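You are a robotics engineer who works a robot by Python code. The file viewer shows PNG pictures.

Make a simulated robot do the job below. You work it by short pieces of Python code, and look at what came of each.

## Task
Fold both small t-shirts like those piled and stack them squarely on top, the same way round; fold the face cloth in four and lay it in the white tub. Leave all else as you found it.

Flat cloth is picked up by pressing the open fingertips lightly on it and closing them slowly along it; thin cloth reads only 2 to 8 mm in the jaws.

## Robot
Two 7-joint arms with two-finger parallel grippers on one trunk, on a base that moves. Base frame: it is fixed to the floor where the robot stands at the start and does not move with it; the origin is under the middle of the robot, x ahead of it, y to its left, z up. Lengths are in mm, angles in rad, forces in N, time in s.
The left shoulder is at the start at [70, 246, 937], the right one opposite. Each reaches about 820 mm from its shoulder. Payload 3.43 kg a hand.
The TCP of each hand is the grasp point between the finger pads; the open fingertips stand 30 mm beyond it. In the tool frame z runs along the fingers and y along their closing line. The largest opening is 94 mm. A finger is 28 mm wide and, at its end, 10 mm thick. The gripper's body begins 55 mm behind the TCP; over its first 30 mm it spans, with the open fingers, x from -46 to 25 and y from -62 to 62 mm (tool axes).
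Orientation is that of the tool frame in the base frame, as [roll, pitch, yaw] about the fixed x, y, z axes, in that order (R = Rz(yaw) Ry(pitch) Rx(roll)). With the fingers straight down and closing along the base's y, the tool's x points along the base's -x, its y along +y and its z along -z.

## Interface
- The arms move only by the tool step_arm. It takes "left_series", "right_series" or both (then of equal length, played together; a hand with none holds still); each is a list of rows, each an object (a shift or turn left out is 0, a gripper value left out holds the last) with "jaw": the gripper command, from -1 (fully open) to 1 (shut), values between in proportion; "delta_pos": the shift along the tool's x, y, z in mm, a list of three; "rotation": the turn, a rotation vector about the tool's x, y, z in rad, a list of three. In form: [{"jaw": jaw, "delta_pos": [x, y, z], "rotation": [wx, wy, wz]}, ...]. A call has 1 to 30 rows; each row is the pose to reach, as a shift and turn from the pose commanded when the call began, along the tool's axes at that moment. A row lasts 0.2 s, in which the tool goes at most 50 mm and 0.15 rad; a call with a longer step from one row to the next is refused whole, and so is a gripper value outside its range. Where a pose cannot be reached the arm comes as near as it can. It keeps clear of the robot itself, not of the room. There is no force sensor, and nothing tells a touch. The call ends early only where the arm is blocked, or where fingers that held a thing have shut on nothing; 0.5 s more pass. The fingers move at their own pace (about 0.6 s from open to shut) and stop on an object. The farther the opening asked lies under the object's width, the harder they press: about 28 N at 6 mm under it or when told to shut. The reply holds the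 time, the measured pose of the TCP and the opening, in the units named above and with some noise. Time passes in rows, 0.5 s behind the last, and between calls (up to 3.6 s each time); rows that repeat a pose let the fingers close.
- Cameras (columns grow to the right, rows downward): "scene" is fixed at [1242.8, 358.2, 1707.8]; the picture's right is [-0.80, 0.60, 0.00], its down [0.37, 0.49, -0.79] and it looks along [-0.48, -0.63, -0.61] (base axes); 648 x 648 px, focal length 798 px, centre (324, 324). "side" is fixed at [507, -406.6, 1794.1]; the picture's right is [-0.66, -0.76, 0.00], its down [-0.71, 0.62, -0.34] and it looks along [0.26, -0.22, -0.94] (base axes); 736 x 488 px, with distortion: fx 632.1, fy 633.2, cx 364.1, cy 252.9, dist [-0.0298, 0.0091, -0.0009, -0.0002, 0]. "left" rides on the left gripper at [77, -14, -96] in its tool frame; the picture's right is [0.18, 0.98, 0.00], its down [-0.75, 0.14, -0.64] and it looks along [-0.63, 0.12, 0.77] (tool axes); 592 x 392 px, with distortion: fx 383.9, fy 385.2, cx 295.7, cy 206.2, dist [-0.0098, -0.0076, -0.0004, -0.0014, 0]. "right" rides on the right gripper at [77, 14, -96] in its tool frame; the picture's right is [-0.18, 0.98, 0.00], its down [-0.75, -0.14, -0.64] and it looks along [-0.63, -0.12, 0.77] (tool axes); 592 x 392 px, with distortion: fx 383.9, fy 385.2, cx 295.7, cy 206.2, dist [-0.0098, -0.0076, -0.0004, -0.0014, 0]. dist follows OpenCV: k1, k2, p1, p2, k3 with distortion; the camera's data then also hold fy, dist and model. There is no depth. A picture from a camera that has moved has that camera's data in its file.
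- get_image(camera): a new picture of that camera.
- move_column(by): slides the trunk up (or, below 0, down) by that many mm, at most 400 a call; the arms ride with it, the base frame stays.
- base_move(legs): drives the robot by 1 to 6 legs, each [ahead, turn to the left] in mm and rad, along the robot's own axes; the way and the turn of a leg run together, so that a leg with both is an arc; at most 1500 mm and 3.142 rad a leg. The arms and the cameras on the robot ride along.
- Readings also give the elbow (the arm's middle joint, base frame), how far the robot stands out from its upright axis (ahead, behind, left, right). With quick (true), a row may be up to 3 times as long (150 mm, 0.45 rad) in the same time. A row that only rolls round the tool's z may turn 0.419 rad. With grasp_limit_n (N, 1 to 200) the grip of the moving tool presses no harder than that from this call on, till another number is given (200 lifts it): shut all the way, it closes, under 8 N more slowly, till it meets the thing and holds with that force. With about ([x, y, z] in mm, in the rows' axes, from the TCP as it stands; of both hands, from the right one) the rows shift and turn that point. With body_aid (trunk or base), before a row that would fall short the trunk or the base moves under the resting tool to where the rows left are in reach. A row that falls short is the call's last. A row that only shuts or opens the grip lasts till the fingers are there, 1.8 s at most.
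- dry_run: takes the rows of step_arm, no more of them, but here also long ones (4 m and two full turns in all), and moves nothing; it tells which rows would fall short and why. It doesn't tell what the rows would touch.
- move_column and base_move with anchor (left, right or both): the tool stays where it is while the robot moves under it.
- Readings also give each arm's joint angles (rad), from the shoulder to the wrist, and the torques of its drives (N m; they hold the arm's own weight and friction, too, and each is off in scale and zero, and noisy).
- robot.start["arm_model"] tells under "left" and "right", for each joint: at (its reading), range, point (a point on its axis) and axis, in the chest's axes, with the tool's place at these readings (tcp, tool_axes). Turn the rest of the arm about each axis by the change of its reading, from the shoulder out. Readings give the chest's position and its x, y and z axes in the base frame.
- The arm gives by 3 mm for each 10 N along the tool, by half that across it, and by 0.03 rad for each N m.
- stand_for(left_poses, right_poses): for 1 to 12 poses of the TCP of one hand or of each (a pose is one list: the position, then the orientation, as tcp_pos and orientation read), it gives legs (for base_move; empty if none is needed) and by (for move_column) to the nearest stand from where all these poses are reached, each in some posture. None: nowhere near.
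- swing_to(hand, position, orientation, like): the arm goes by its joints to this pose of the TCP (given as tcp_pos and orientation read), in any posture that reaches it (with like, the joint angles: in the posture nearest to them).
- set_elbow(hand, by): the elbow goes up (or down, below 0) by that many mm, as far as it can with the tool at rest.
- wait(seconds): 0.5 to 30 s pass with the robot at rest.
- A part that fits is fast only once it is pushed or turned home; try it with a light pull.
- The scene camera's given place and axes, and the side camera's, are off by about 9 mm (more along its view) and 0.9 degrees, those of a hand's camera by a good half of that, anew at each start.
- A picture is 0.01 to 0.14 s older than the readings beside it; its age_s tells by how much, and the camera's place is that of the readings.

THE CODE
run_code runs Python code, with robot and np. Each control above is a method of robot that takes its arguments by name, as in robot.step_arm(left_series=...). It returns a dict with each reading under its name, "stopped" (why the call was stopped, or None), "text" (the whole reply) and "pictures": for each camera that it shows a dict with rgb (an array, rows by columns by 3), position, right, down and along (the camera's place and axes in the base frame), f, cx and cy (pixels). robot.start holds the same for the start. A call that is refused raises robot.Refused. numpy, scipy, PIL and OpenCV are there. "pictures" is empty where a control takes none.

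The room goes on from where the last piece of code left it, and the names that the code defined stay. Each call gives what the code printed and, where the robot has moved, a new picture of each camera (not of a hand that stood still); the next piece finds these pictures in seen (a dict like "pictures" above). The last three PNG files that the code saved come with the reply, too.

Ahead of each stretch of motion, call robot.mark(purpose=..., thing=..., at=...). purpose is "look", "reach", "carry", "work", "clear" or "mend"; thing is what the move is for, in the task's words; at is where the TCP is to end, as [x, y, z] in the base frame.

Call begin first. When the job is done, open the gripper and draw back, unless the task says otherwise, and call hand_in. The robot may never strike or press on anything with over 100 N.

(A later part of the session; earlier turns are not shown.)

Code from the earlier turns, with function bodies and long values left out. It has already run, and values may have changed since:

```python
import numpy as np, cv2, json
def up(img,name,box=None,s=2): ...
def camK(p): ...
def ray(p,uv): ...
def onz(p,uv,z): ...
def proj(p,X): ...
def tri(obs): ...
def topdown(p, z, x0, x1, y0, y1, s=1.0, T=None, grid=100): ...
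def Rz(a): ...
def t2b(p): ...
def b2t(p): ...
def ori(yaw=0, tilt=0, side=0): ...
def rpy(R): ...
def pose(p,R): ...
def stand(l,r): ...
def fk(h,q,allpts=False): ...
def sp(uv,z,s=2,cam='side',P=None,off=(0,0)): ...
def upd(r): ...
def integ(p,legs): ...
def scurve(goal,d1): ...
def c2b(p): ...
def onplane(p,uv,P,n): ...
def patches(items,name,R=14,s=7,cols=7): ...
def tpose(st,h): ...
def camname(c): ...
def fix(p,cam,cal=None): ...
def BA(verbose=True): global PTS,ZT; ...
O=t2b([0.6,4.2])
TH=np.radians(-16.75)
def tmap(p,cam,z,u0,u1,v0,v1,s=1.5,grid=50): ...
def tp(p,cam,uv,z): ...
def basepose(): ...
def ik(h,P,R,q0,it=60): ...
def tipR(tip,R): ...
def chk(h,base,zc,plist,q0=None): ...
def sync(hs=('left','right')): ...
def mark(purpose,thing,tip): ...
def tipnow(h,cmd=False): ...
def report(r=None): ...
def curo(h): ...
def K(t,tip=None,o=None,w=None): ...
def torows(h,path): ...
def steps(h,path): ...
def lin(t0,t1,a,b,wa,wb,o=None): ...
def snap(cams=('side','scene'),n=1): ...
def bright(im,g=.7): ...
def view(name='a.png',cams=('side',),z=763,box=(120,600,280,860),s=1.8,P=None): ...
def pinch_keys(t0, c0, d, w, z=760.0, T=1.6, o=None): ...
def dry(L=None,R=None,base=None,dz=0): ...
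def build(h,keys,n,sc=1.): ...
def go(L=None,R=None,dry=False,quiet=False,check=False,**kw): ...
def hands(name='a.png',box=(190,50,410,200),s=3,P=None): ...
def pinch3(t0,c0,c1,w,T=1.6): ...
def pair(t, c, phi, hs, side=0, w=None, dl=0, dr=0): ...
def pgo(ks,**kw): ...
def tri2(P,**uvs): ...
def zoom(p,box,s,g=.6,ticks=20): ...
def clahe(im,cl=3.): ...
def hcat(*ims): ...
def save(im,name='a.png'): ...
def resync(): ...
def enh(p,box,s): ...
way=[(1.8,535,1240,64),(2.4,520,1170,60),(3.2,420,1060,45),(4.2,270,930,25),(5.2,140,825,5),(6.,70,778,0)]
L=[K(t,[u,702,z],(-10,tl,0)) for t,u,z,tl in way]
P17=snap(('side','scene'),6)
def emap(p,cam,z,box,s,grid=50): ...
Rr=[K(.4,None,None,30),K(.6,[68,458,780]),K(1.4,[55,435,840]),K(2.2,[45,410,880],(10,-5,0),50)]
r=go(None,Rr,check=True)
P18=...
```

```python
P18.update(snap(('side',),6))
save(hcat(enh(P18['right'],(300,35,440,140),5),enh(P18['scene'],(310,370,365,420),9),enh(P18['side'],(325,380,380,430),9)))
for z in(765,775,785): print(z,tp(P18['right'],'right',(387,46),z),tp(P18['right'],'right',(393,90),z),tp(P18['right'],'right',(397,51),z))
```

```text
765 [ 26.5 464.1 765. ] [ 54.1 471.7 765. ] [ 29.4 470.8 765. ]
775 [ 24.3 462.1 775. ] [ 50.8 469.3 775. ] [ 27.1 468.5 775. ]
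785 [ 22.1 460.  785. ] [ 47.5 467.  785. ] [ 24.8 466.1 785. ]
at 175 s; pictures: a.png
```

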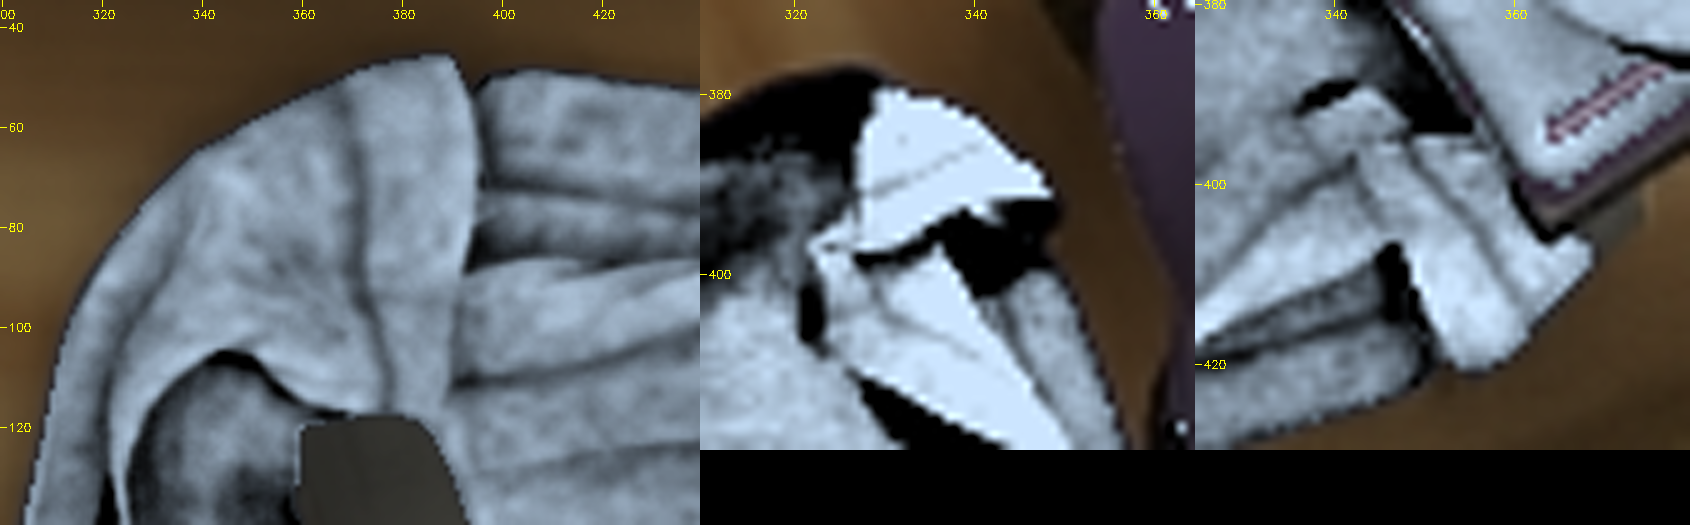

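```python
print(tri2(P18,right=(387,46),scene=(348,391),side=(356,421)))
Rr=[K(1.6,[31,449,812],(85,0,0),40),K(2.4,[31,449,761.5],None,40),K(3.8,[33,449,761.5],None,0)]
r=go(None,Rr,check=True)
```

```text
(array([ 25.9, 462.4, 772.9]), [1.2, 2.4, 1.4])
rows 19 -> 28
left tip [ 69.7 702.2 778.1] cmd [ 69.3 702.1 777.8] w 2.1 q [ 1.6  1.1  1.3  2.5 -1.2 -1.7  1.7] elb [ -16. 1021. 1058.]
right tip [ 33.5 449.  764. ] cmd [ 33.  449.  761.5] w 4.8 q [ 2.2  0.4  0.9  2.4 -1.2 -1.   0.6] elb [  63.  187. 1193.]
base [-245.2  531.4   -0.1] zc 1057.4 t 180.6
at 181 s; pictures: scene, right, side
```

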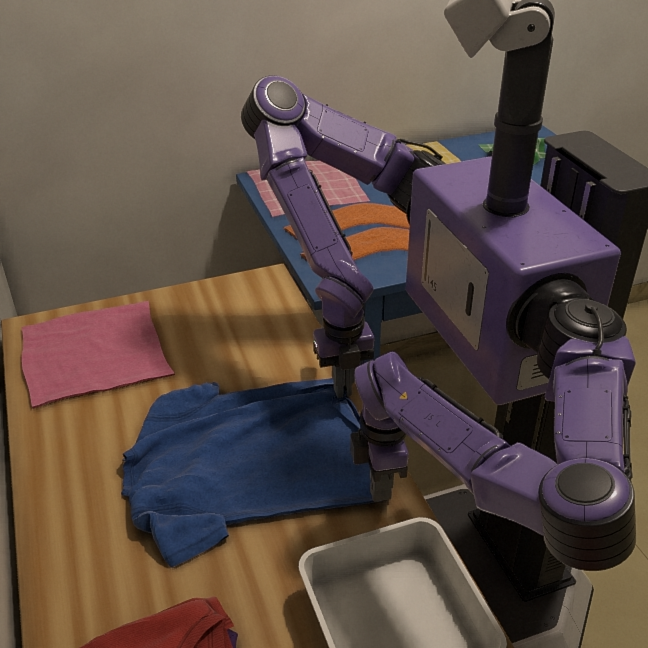

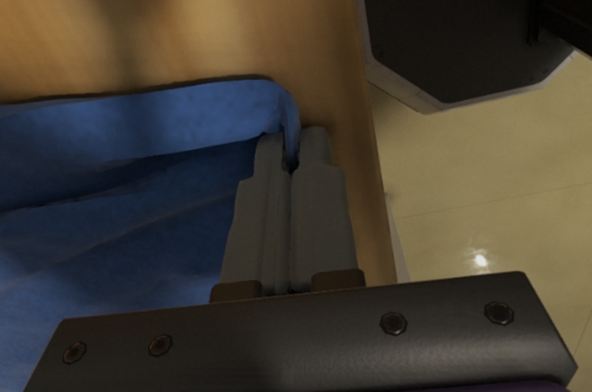

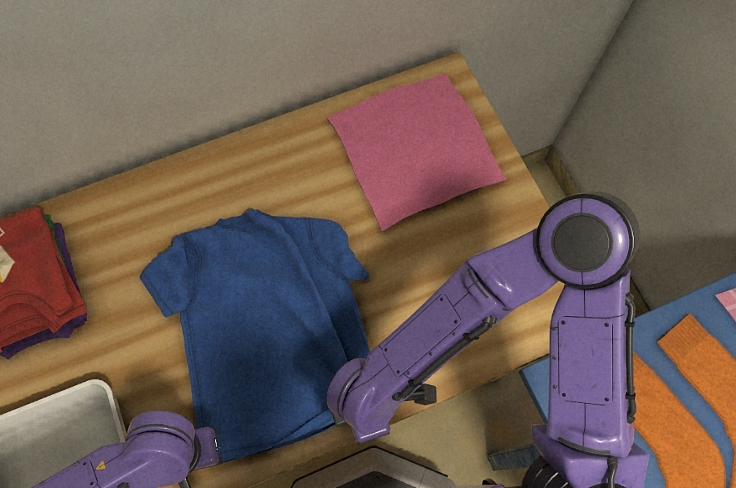

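```python
L=[K(2.4,[95,702,880],(-10,0,0))]
Rr=[K(.6,[38,449,790]),K(2.4,[95,432,880],(160,0,0))]
mark('work','blue t-shirt',[95,432,880])
r=go(L,Rr,check=True)
```

```text
left tip [ 96.1 701.3 880.1] cmd [ 95. 702. 880.] w 2.6 q [ 1.9  1.1  1.4  2.4 -0.8 -1.9  1.7] elb [ -17. 1018. 1104.]
right tip [ 95.5 432.4 880.2] cmd [ 95. 432. 880.] w 4.6 q [ 2.2  0.7  1.2  2.3 -0.8 -1.5 -0.9] elb [  25.  114. 1183.]
base [-244.6  531.2   -0.1] zc 1058.0 t 183.8
at 184 s; pictures: scene, right, left, side
```

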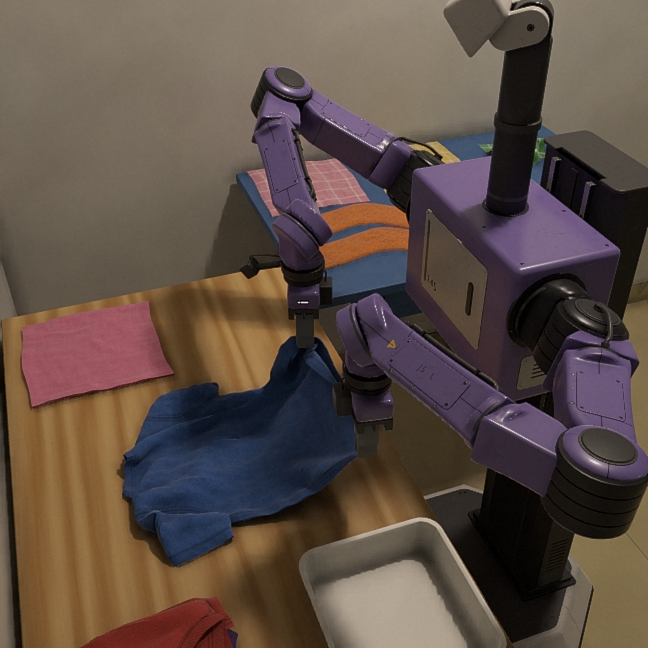

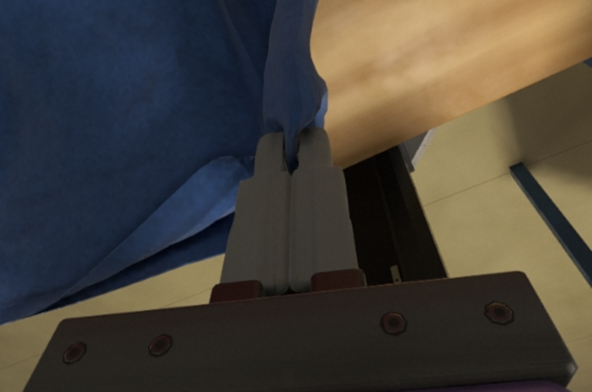

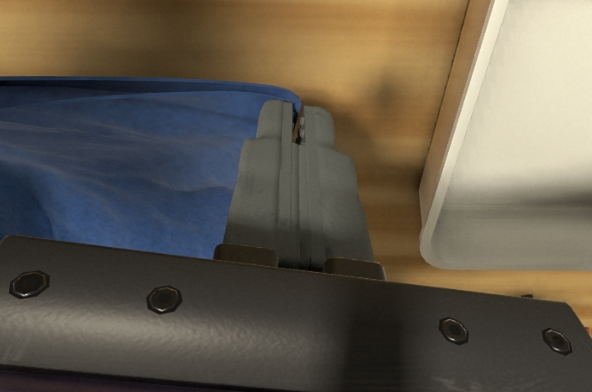

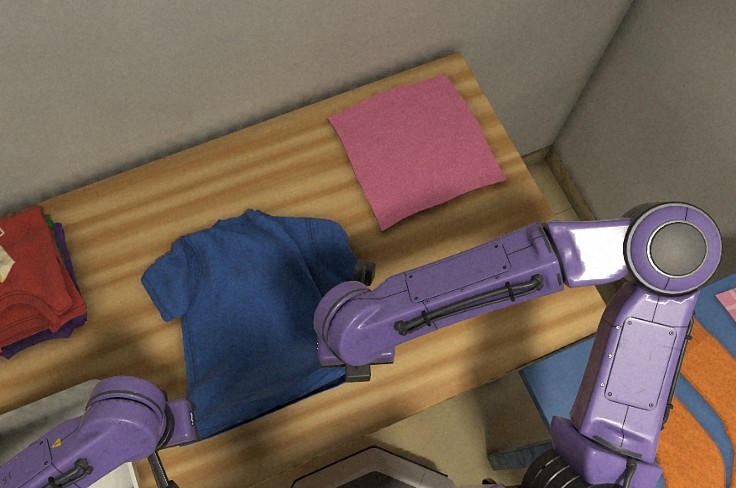

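```python
L=[K(.8,[65,702,825]),K(1.6,[40,702,772],(-10,-15,0)),K(1.8,None,None,2),K(2.,[40,702,770],None,20),K(2.6,[40,712,785],None,24),K(3.4,[90,700,860],(-10,-5,0)),K(5.,[335,640,900],(-15,5,0),44)]
Rr=[K(.8,[65,434,825]),K(1.6,[40,436,772],(165,15,0)),K(1.8,None,None,2),K(2.,[40,434,770],None,20),K(2.6,[40,412,780],None,24),K(3.4,[90,410,860],(150,5,0)),K(5.,[290,400,900],(100,0,0),44)]
for k in(L,Rr):
    for i,x in enumerate(k):
        if x[3]==2: k[i]=K(x[0],None,None,0)
mark('work','blue t-shirt',[40,702,770])
r=go(L,Rr,check=True)
if r:
    P19=snap(('side','scene'),6)
    save(hcat(emap(P19['side'],'side',765,(0,480,310,790),1.6),emap(P19['scene'],'scene',765,(0,480,310,790),1.6)))
```

```text
left tip [335.6 640.1 900.8] cmd [335. 640. 900.] w 43.9 q [ 1.7  0.5  1.5  1.4 -0.9 -1.9  1.3] elb [  91.  891. 1097.]
right tip [290.1 401.7 899.7] cmd [290. 400. 900.] w 43.9 q [ 2.1  0.5  1.   1.6 -0.6 -1.6 -0.4] elb [  58.  170. 1189.]
base [-244.8  531.3   -0.1] zc 1058.7 t 189.3
at 189 s; pictures: scene, right, left, side, a.png
```

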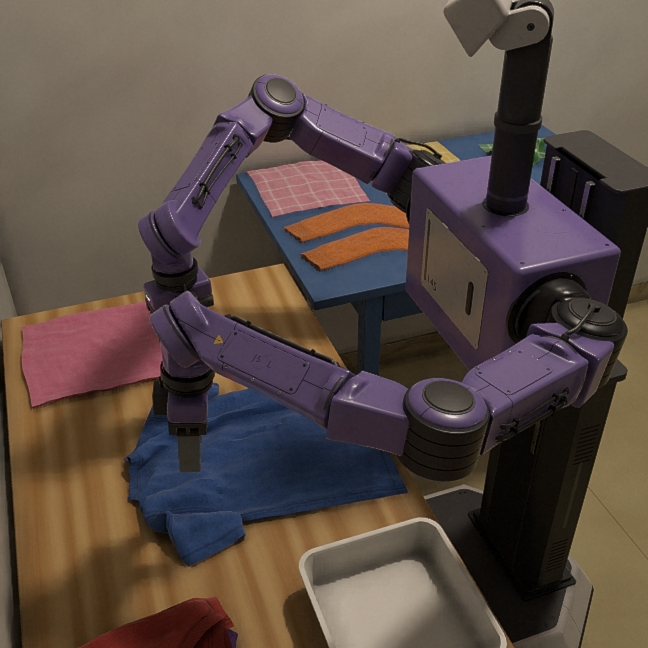

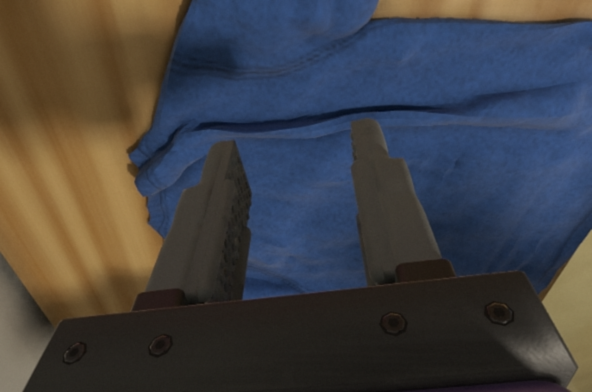

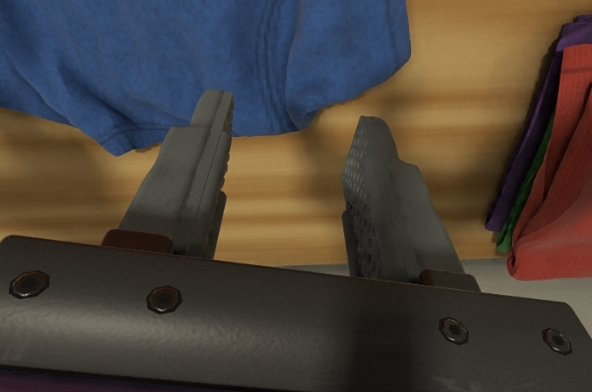

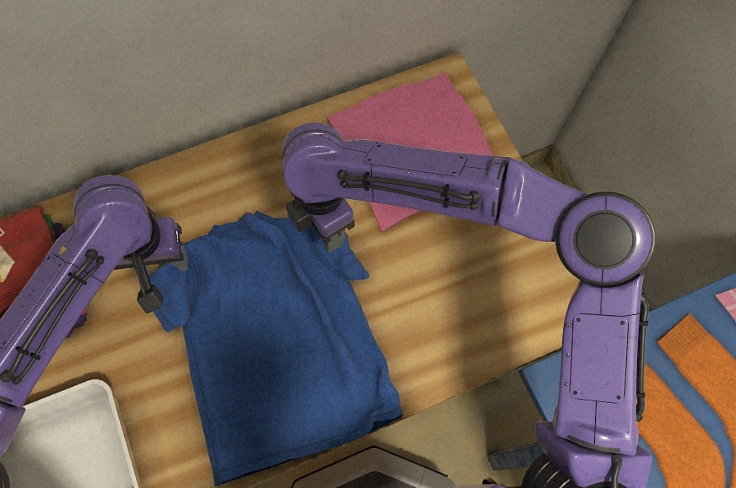

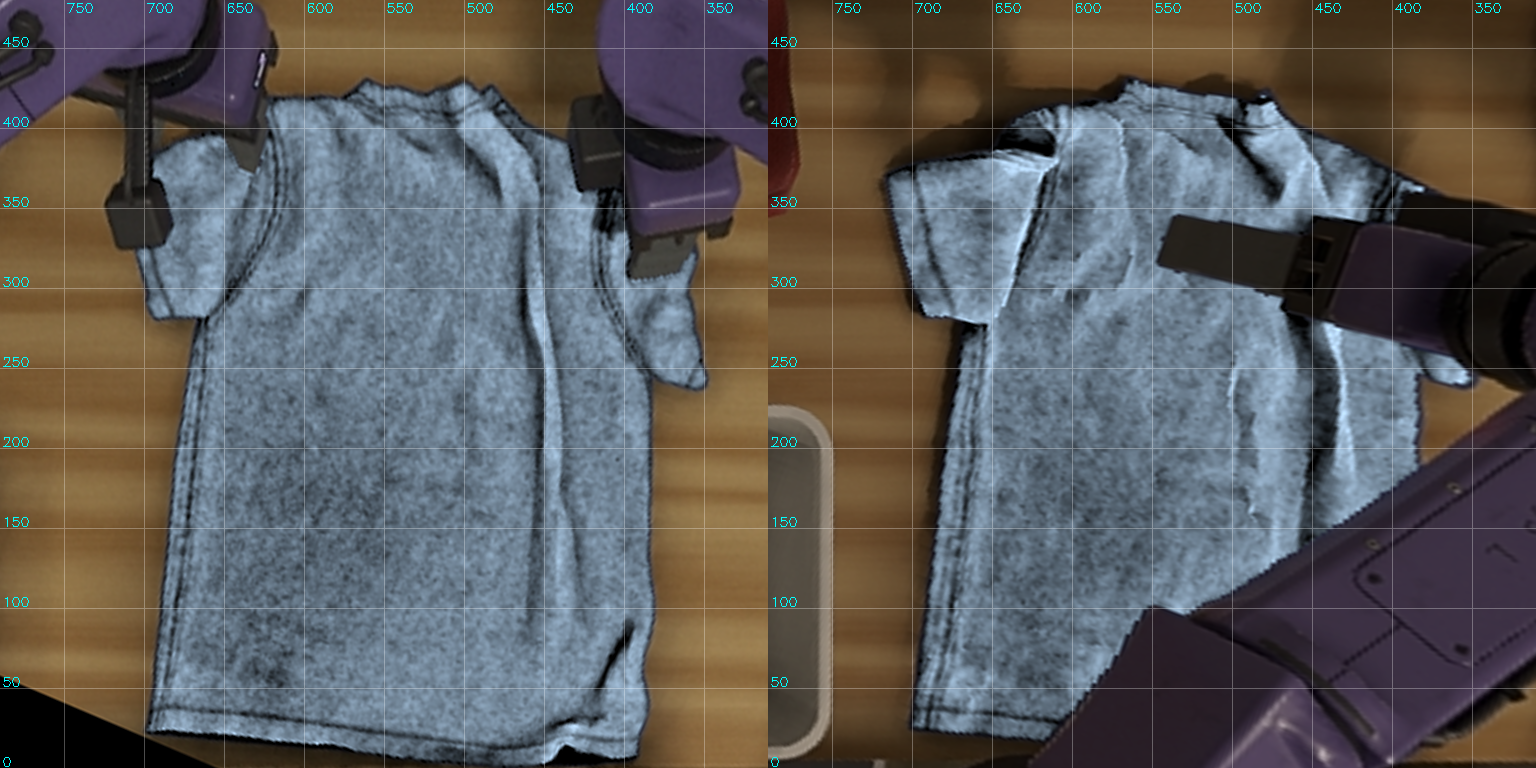

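```python
mark('reach','blue t-shirt',[398,612,761])
r=upd(robot.base_move(legs=[[60.,0.]]));print(r['stopped']);resync()
cl=np.array([398,612,760.5]);cr=np.array([362,409,760.5]);dl=np.array([-17.5,0,0]);dr=np.array([-.93,.36,0])*17.5
L=[K(1.6,cl+[0,2,35],(-88,0,0),38),K(2.2,cl)]+pinch3(2.2,cl,cl+dl,38)
Rr=[K(1.6,cr+[0,0,35],(69,0,0),38),K(2.2,cr)]+pinch3(2.2,cr,cr+dr,38)
L[0]=K(2.,*L[0][1:]);L[1:]=[K(k[0]+.4,*k[1:]) for k in L[1:]]
Rr[0]=K(2.,*Rr[0][1:]);Rr[1:]=[K(k[0]+.4,*k[1:]) for k in Rr[1:]]
r=go(L,Rr,check=True)
```

```text
None
rows 22 -> 26
left tip [380.2 611.9 762.6] cmd [380.5 612.  760.5] w 5.0 q [ 1.3  0.4  1.7  1.3 -1.2 -1.9 -0. ] elb [ 158.  863. 1000.]
right tip [345.4 415.4 762.5] cmd [345.7 415.3 760.5] w 3.3 q [ 2.   0.4  0.8  1.6 -0.8 -1.2  0. ] elb [ 149.  202. 1152.]
base [-184.6  531.    -0.1] zc 1058.8 t 201.6
at 202 s; pictures: scene, right, left, side
```

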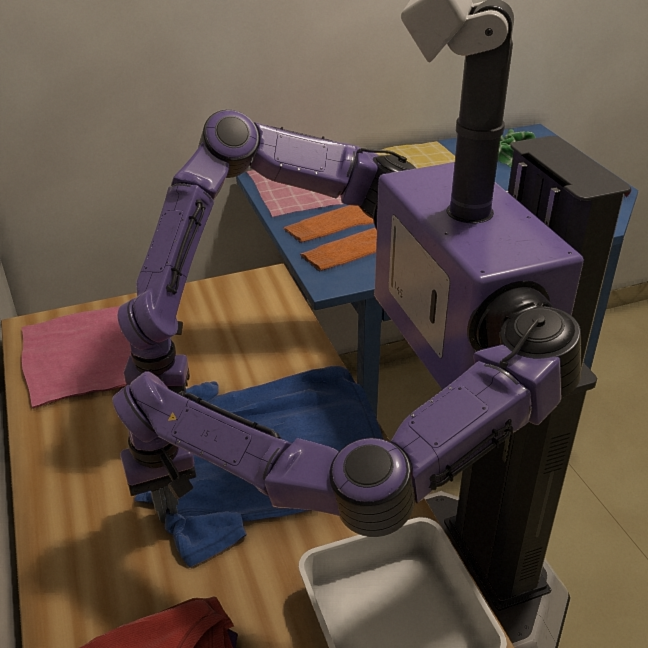

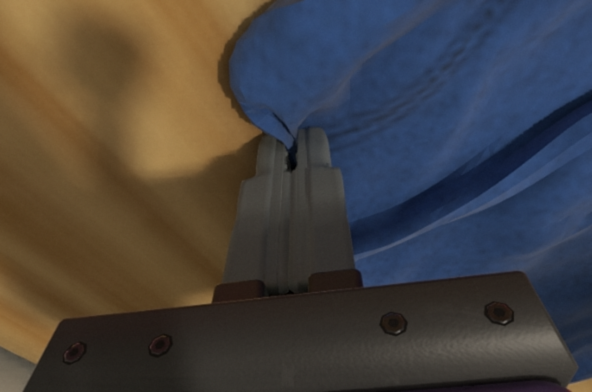

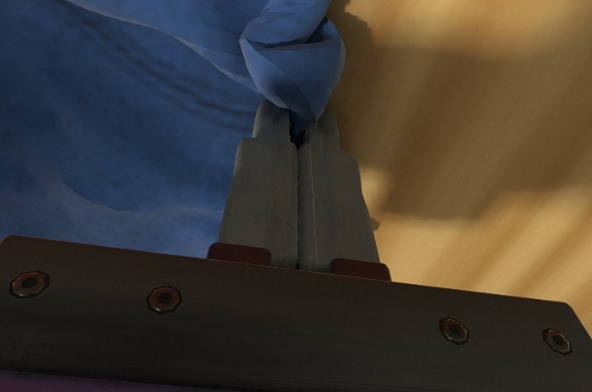

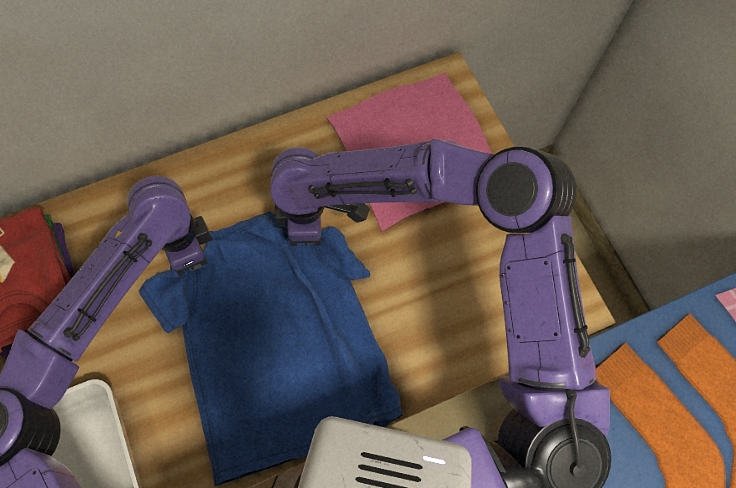

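```python
L=[K(.6,[380,620,795]),K(1.6,[385,664,810]),K(2.6,[418,669,795]),K(3.2,[428,669,774],(-90,0,0))]
Rr=[K(.6,[350,412,795]),K(1.6,[382,414,810]),K(2.6,[418,417,795]),K(3.2,[428,417,774],(88,0,0))]
mark('work','blue t-shirt',[428,669,774])
r=go(L,Rr,check=True)
if r:
    P20=snap(('side','scene'),6)
    save(hcat(emap(P20['side'],'side',765,(20,530,290,800),1.5),emap(P20['scene'],'scene',765,(20,530,290,800),1.5)))
```

```text
left tip [427.4 668.7 774.2] cmd [428. 669. 774.] w 3.5 q [ 1.4  0.4  1.7  1.2 -1.2 -1.9 -0.2] elb [ 159.  868. 1007.]
right tip [427.1 417.4 774.2] cmd [428. 417. 774.] w 3.3 q [ 1.8  0.2  0.9  1.1 -0.7 -1.4 -0.4] elb [ 168.  237. 1110.]
base [-183.9  531.    -0.1] zc 1059.0 t 205.5
at 206 s; pictures: scene, right, left, side, a.png
```

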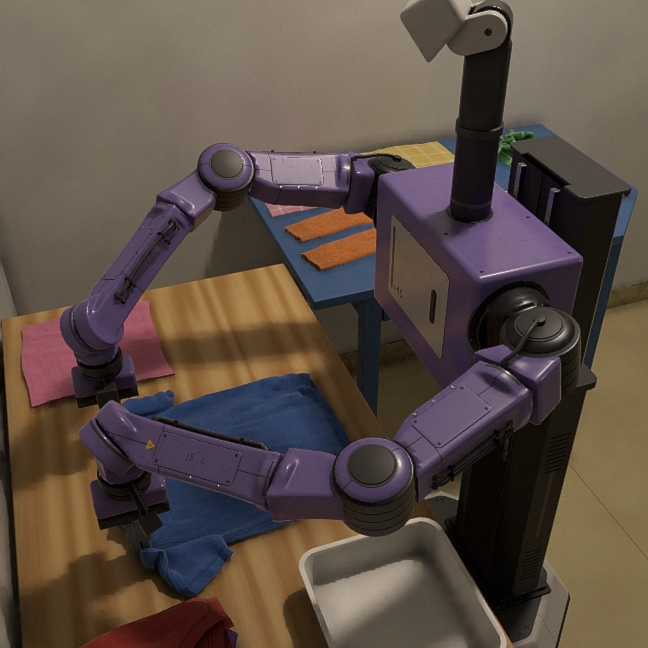

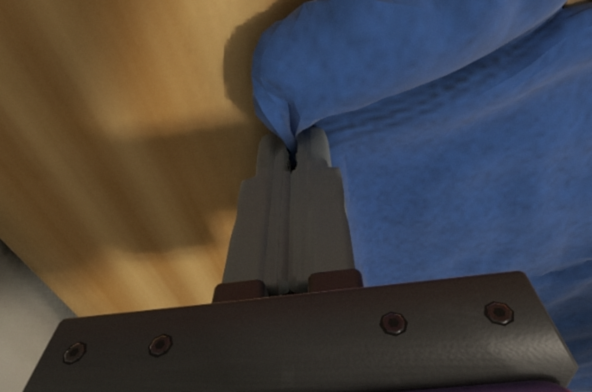

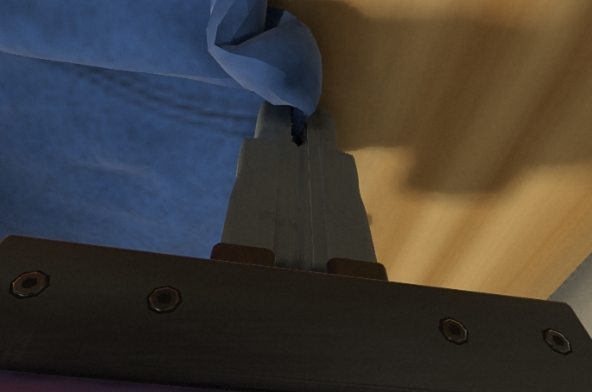

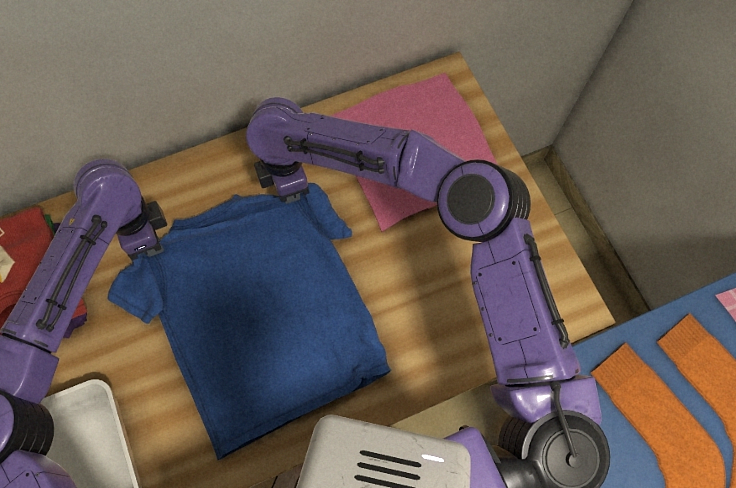

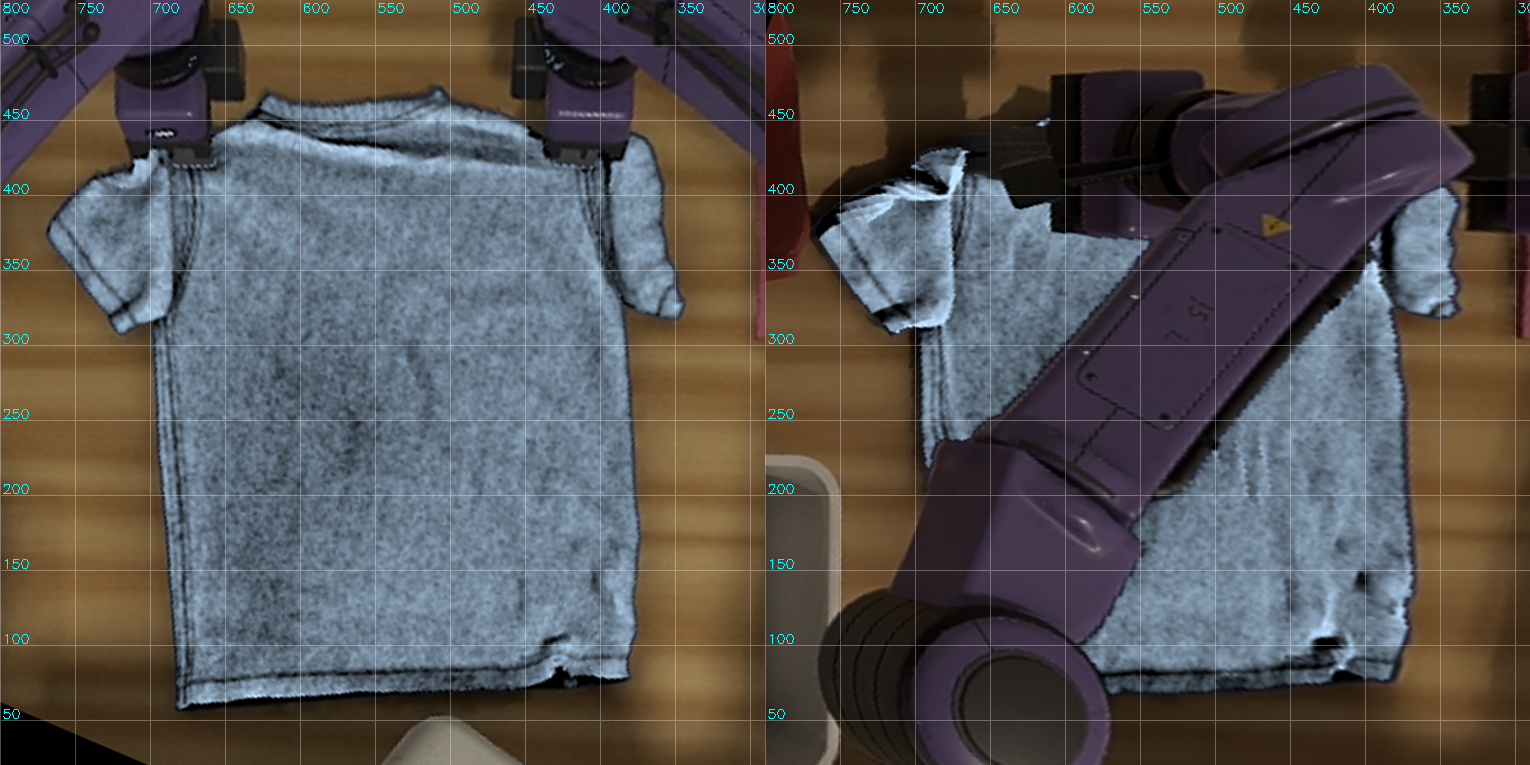

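```python
L=[K(.2,None,None,20),K(.4,[430,669,772]),K(1.2,[466,674,769],(-90,0,8),20),K(1.9,[462,690,815],(-80,0,8)),K(3.8,[350,745,880],(-10,0,0),44)]
Rr=[K(.2,None,None,20),K(.4,[430,417,772]),K(1.2,[466,414,769],(88,0,-8),20),K(1.9,[455,410,815],(80,0,-8)),K(3.8,[250,385,900],(40,0,0),44)]
mark('clear','blue t-shirt',[350,745,880])
r=go(L,Rr,check=True)
if r:
    P20=snap(('side','scene'),6)
    save(hcat(emap(P20['side'],'side',765,(20,530,290,800),1.5),emap(P20['scene'],'scene',765,(20,530,290,800),1.5)))
```

```text
rows 19 -> 22
left tip [349.6 744.4 880.2] cmd [350. 745. 880.] w 42.6 q [ 1.7  0.8  1.6  1.7 -0.8 -2.   1.3] elb [ 102.  972. 1080.]
right tip [249.3 385.  900.2] cmd [250. 385. 900.] w 44.3 q [ 2.5  0.6  0.7  2.  -0.5 -1.3  0.6] elb [  53.  149. 1256.]
base [-183.6  530.8   -0.1] zc 1059.1 t 210.6
at 211 s; pictures: scene, right, left, side, a.png
```

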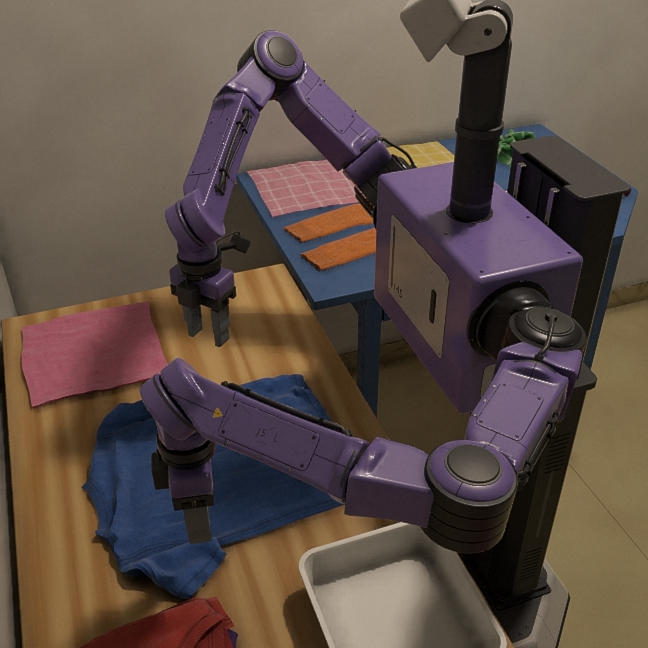

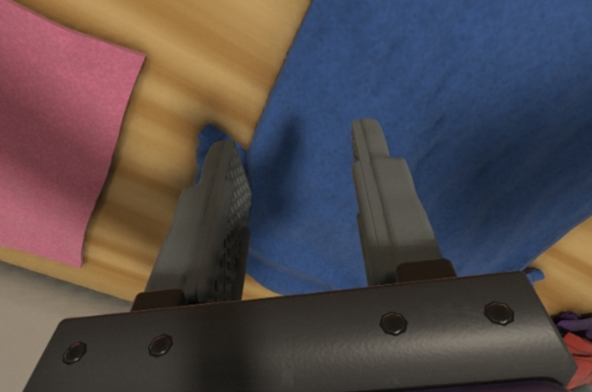

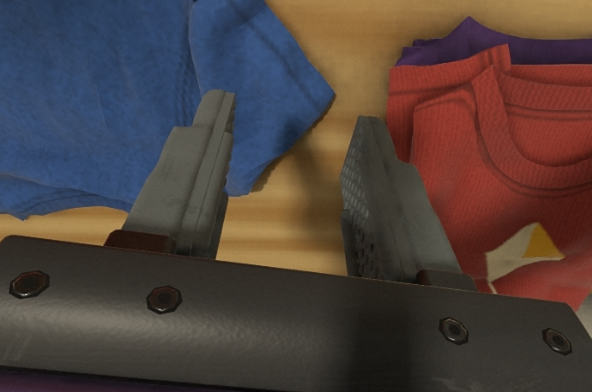

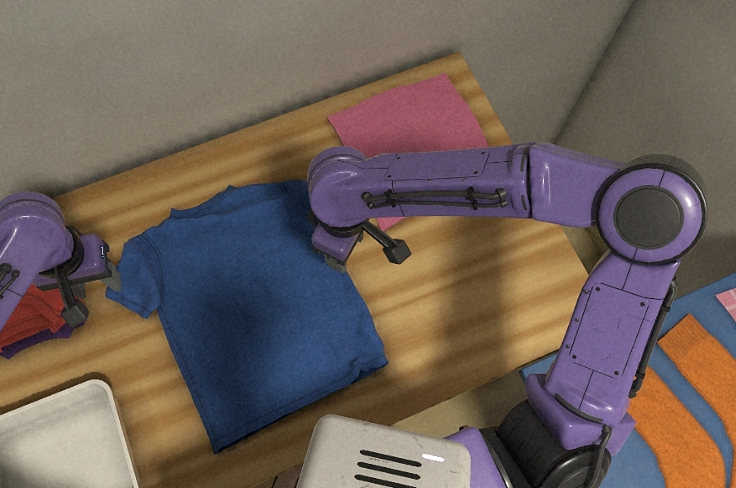

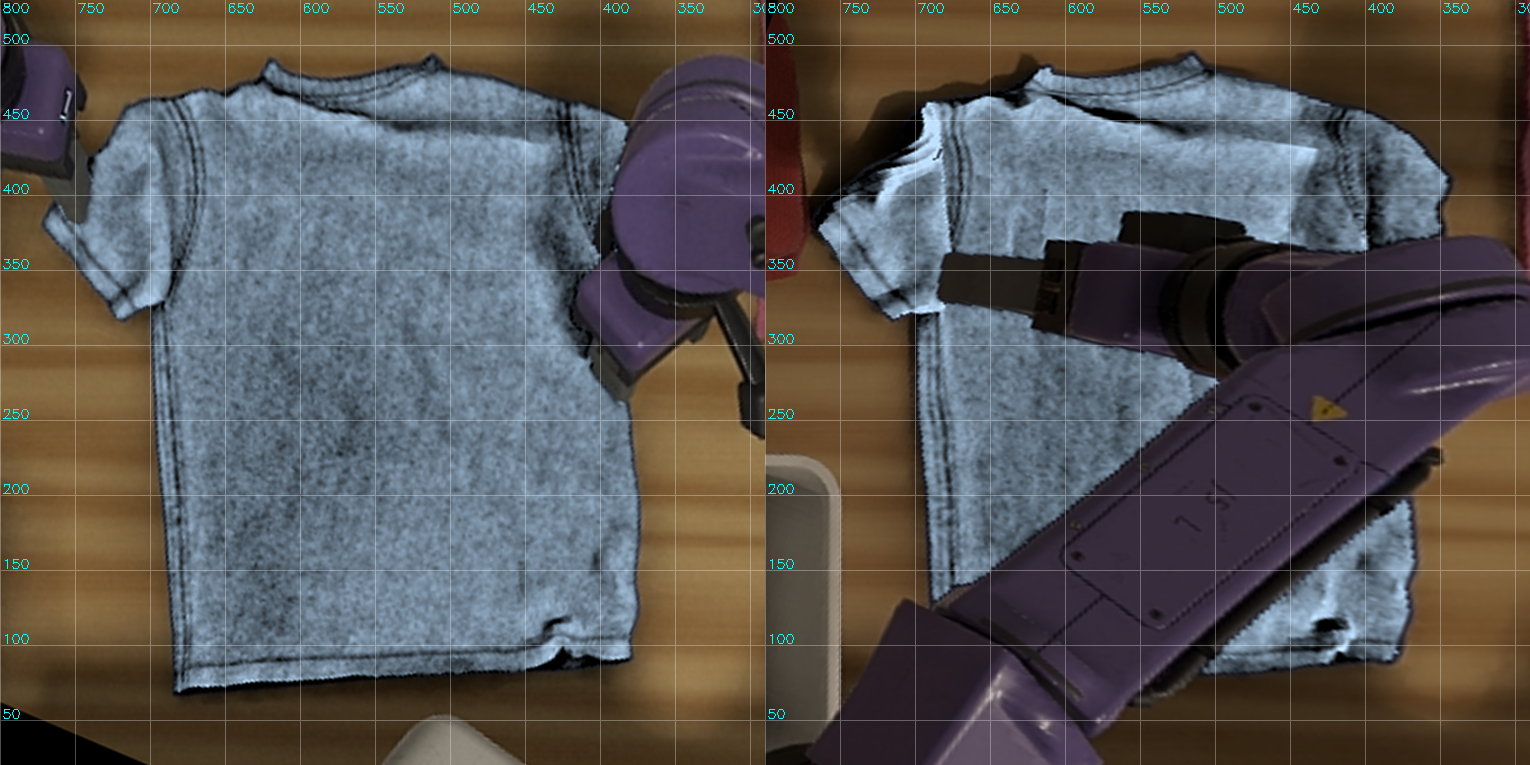

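```python
sync()
SH=np.array([79.,531.]);SA=4.4
def sh(a,b,z):
    t=np.radians(SA);return np.array([SH[0]+a*np.cos(t)-b*np.sin(t),SH[1]+a*np.sin(t)+b*np.cos(t),z])
cl=np.array([378,740,760.5]);cr=sh(17,128,760.5);d=(sh(0,-17,0)-sh(0,0,0))
L=[K(2.2,cl+[-3,0,45],(4,0,0),36),K(3.,cl+[0,0,12]),K(3.4,cl)]+pinch3(3.4,cl,cl+d,36)
Rr=[K(1.3,[150,520,860]),K(2.6,cr+[3,-6,35],(4,0,0),38),K(3.4,cr)]+pinch3(3.4,cr,cr+d,38)
mark('reach','blue t-shirt',cl)
r=go(L,Rr,check=True)
```

```text
left tip [378.9 724.6 762.9] cmd [379.3 723.1 760.5] w 4.0 q [ 1.5  0.7  1.5  1.5 -1.1 -1.7  1.4] elb [ 128.  939. 1034.]
right tip [ 86.7 644.  762.7] cmd [ 87.4 643.  760.5] w 5.0 q [ 2.1 -0.2  1.1  1.9 -0.9 -1.   2. ] elb [ 128.  380. 1188.]
base [-184.5  531.1   -0.1] zc 1058.4 t 221.7
at 222 s; pictures: scene, right, left, side
```

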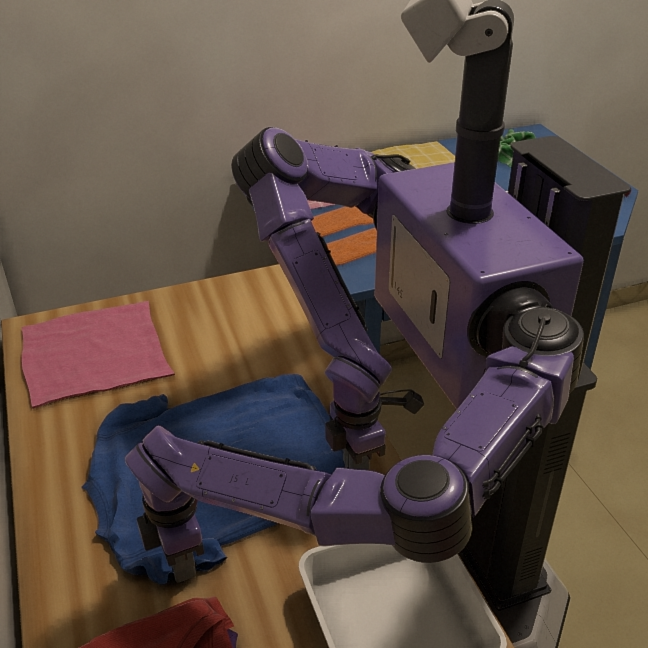

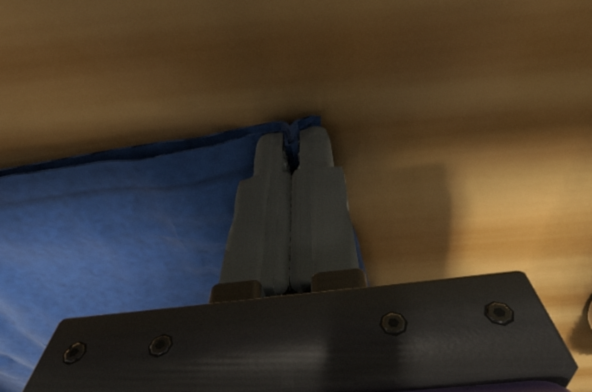

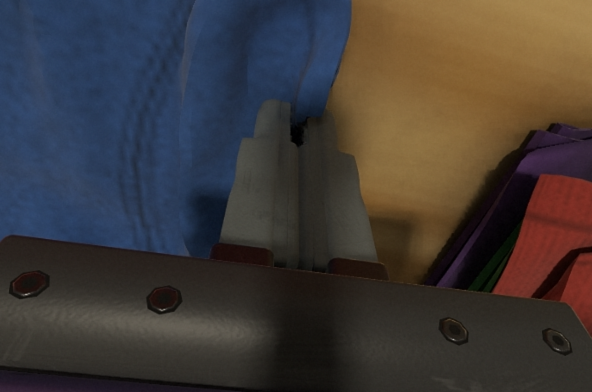

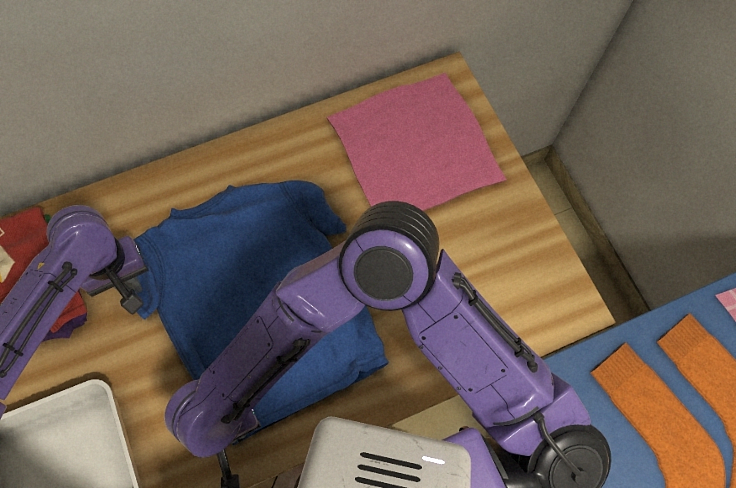

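```python
L=[K(.6,sh(314,166,800)),K(1.2,sh(314,135,848)),K(1.7,sh(314,90,866),(4,3,4)),K(2.3,sh(314,32,830)),K(3.,sh(314,-8,780),(4,6,12))]
Rr=[K(.6,sh(17,109,778)),K(1.2,sh(17,100,797)),K(1.7,sh(17,88,805),(4,0,20)),K(2.3,sh(17,76,797)),K(3.,sh(17,68,778),(4,0,38))]
mark('work','blue t-shirt',sh(314,-8,780))
r=go(L,Rr,check=True)
def smap(P,cams=('side','scene'),z=767,box=(-30,450,-230,230),s=1.6,grid=50):
    global O,TH
    O0,TH0=O,TH
    try:
        O=t2b(SH);TH=TH0+np.radians(SA)
        ims=[emap(P[c],c,z,box,s,grid) for c in cams]
    finally: O,TH=O0,TH0
    return hcat(*ims)
if r: save(smap(snap(('side','scene'),4)))
```

```text
left tip [393.3 547.8 779.8] cmd [392.7 547.1 780. ] w 3.9 q [ 1.6  0.1  1.4  1.1 -1.1 -1.9  1.7] elb [ 178.  767. 1051.]
right tip [ 90.4 599.2 778.3] cmd [ 90.7 600.1 778. ] w 4.6 q [ 1.9  0.4  0.9  2.3 -2.  -0.4  2.2] elb [ 149.  193. 1143.]
base [-183.5  530.2   -0.1] zc 1059.4 t 225.1
at 225 s; pictures: scene, right, left, side, a.png
```

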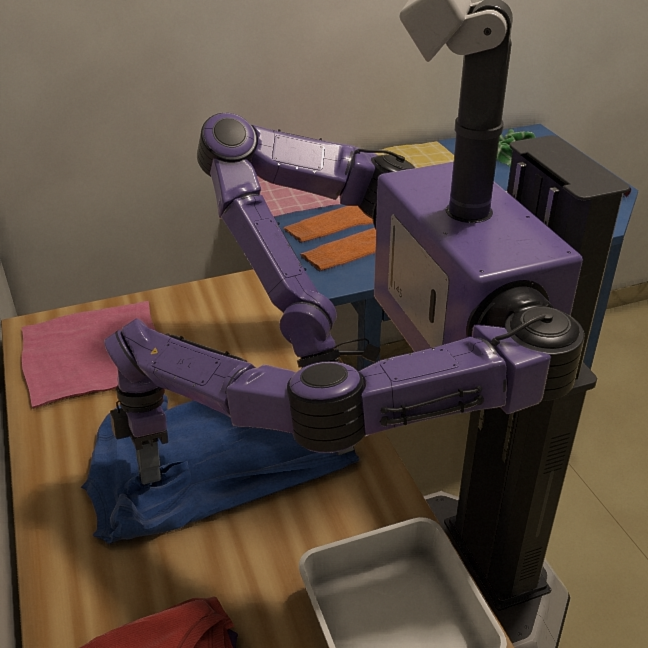

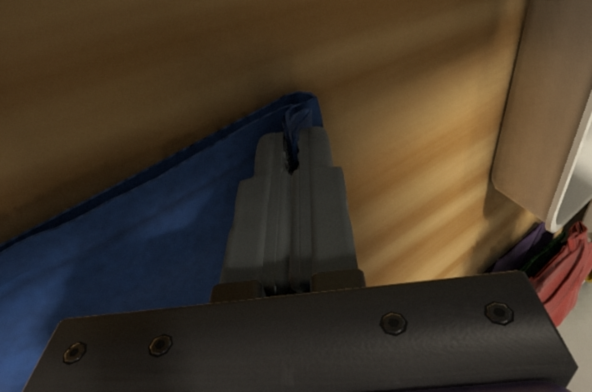

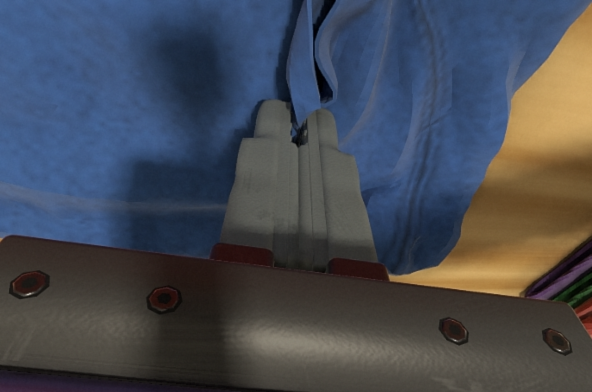

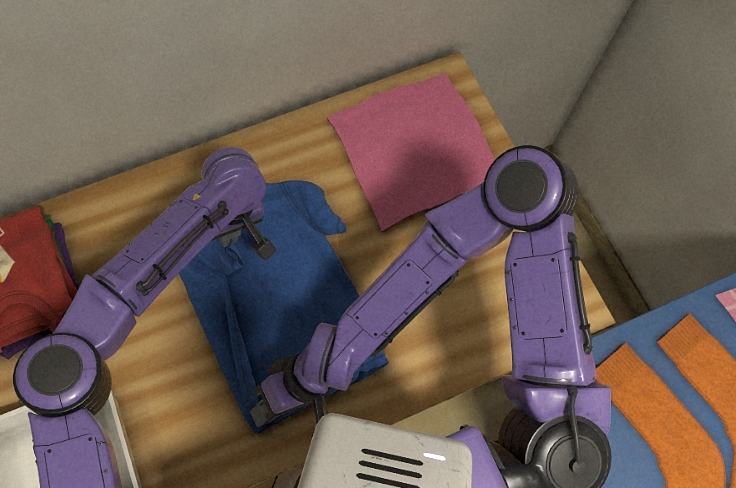

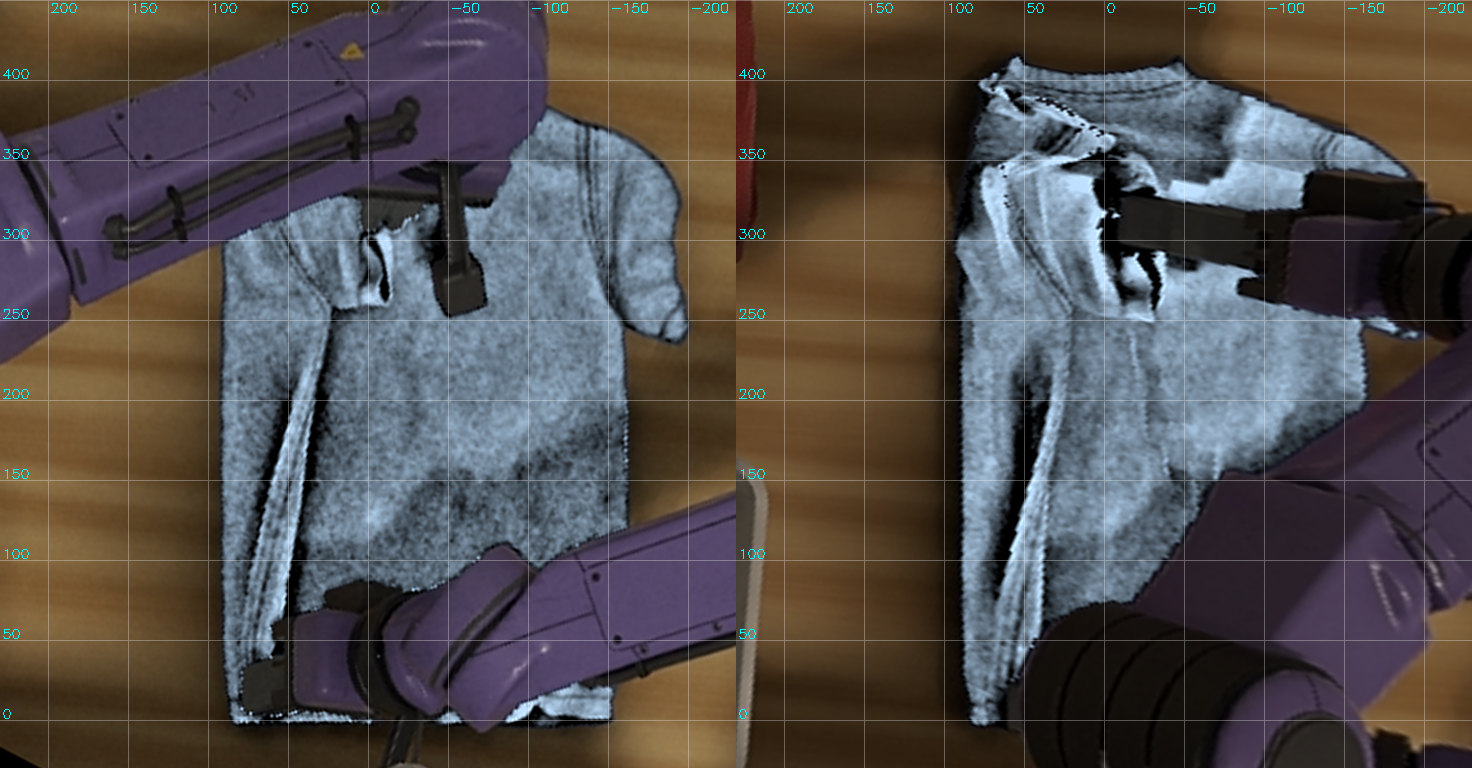

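```python
L=[K(.4,sh(314,-17,779),None,0),K(.6,None,None,18),K(.8,sh(314,-22,778)),K(1.6,sh(314,-62,773),(4,6,0),18),K(2.4,sh(300,-55,845),(4,3,0)),K(3.8,[230,560,860]),K(5.,[125,440,830]),K(5.6,sh(17,-127,790),(4,0,0),38)]
Rr=[K(.4,sh(17,66,777),None,0),K(.6,None,None,18),K(.8,sh(17,61,776),(4,0,32)),K(1.6,sh(17,20,771),(4,0,8),18),K(2.4,sh(45,-40,845),(4,0,0)),K(3.6,[230,350,865]),K(4.8,[385,372,830]),K(5.6,sh(315,-178,790),(4,0,0),42)]
mark('reach','blue t-shirt',sh(315,-178,761))
r=go(L,Rr,check=True)
if r: save(smap(snap(('side','scene'),4)))
```

```text
left tip [106.6 405.5 790. ] cmd [105.7 405.7 790. ] w 38.9 q [ 1.7 -0.1  1.4  1.8 -1.  -1.6  2.4] elb [ 173.  728. 1080.]
right tip [407.2 377.9 790.2] cmd [406.7 377.7 790. ] w 40.6 q [ 1.9  0.4  0.9  1.3 -0.7 -1.3  1. ] elb [ 152.  199. 1136.]
base [-183.7  530.8   -0.1] zc 1056.5 t 231.5
at 232 s; pictures: scene, right, left, side, a.png
```

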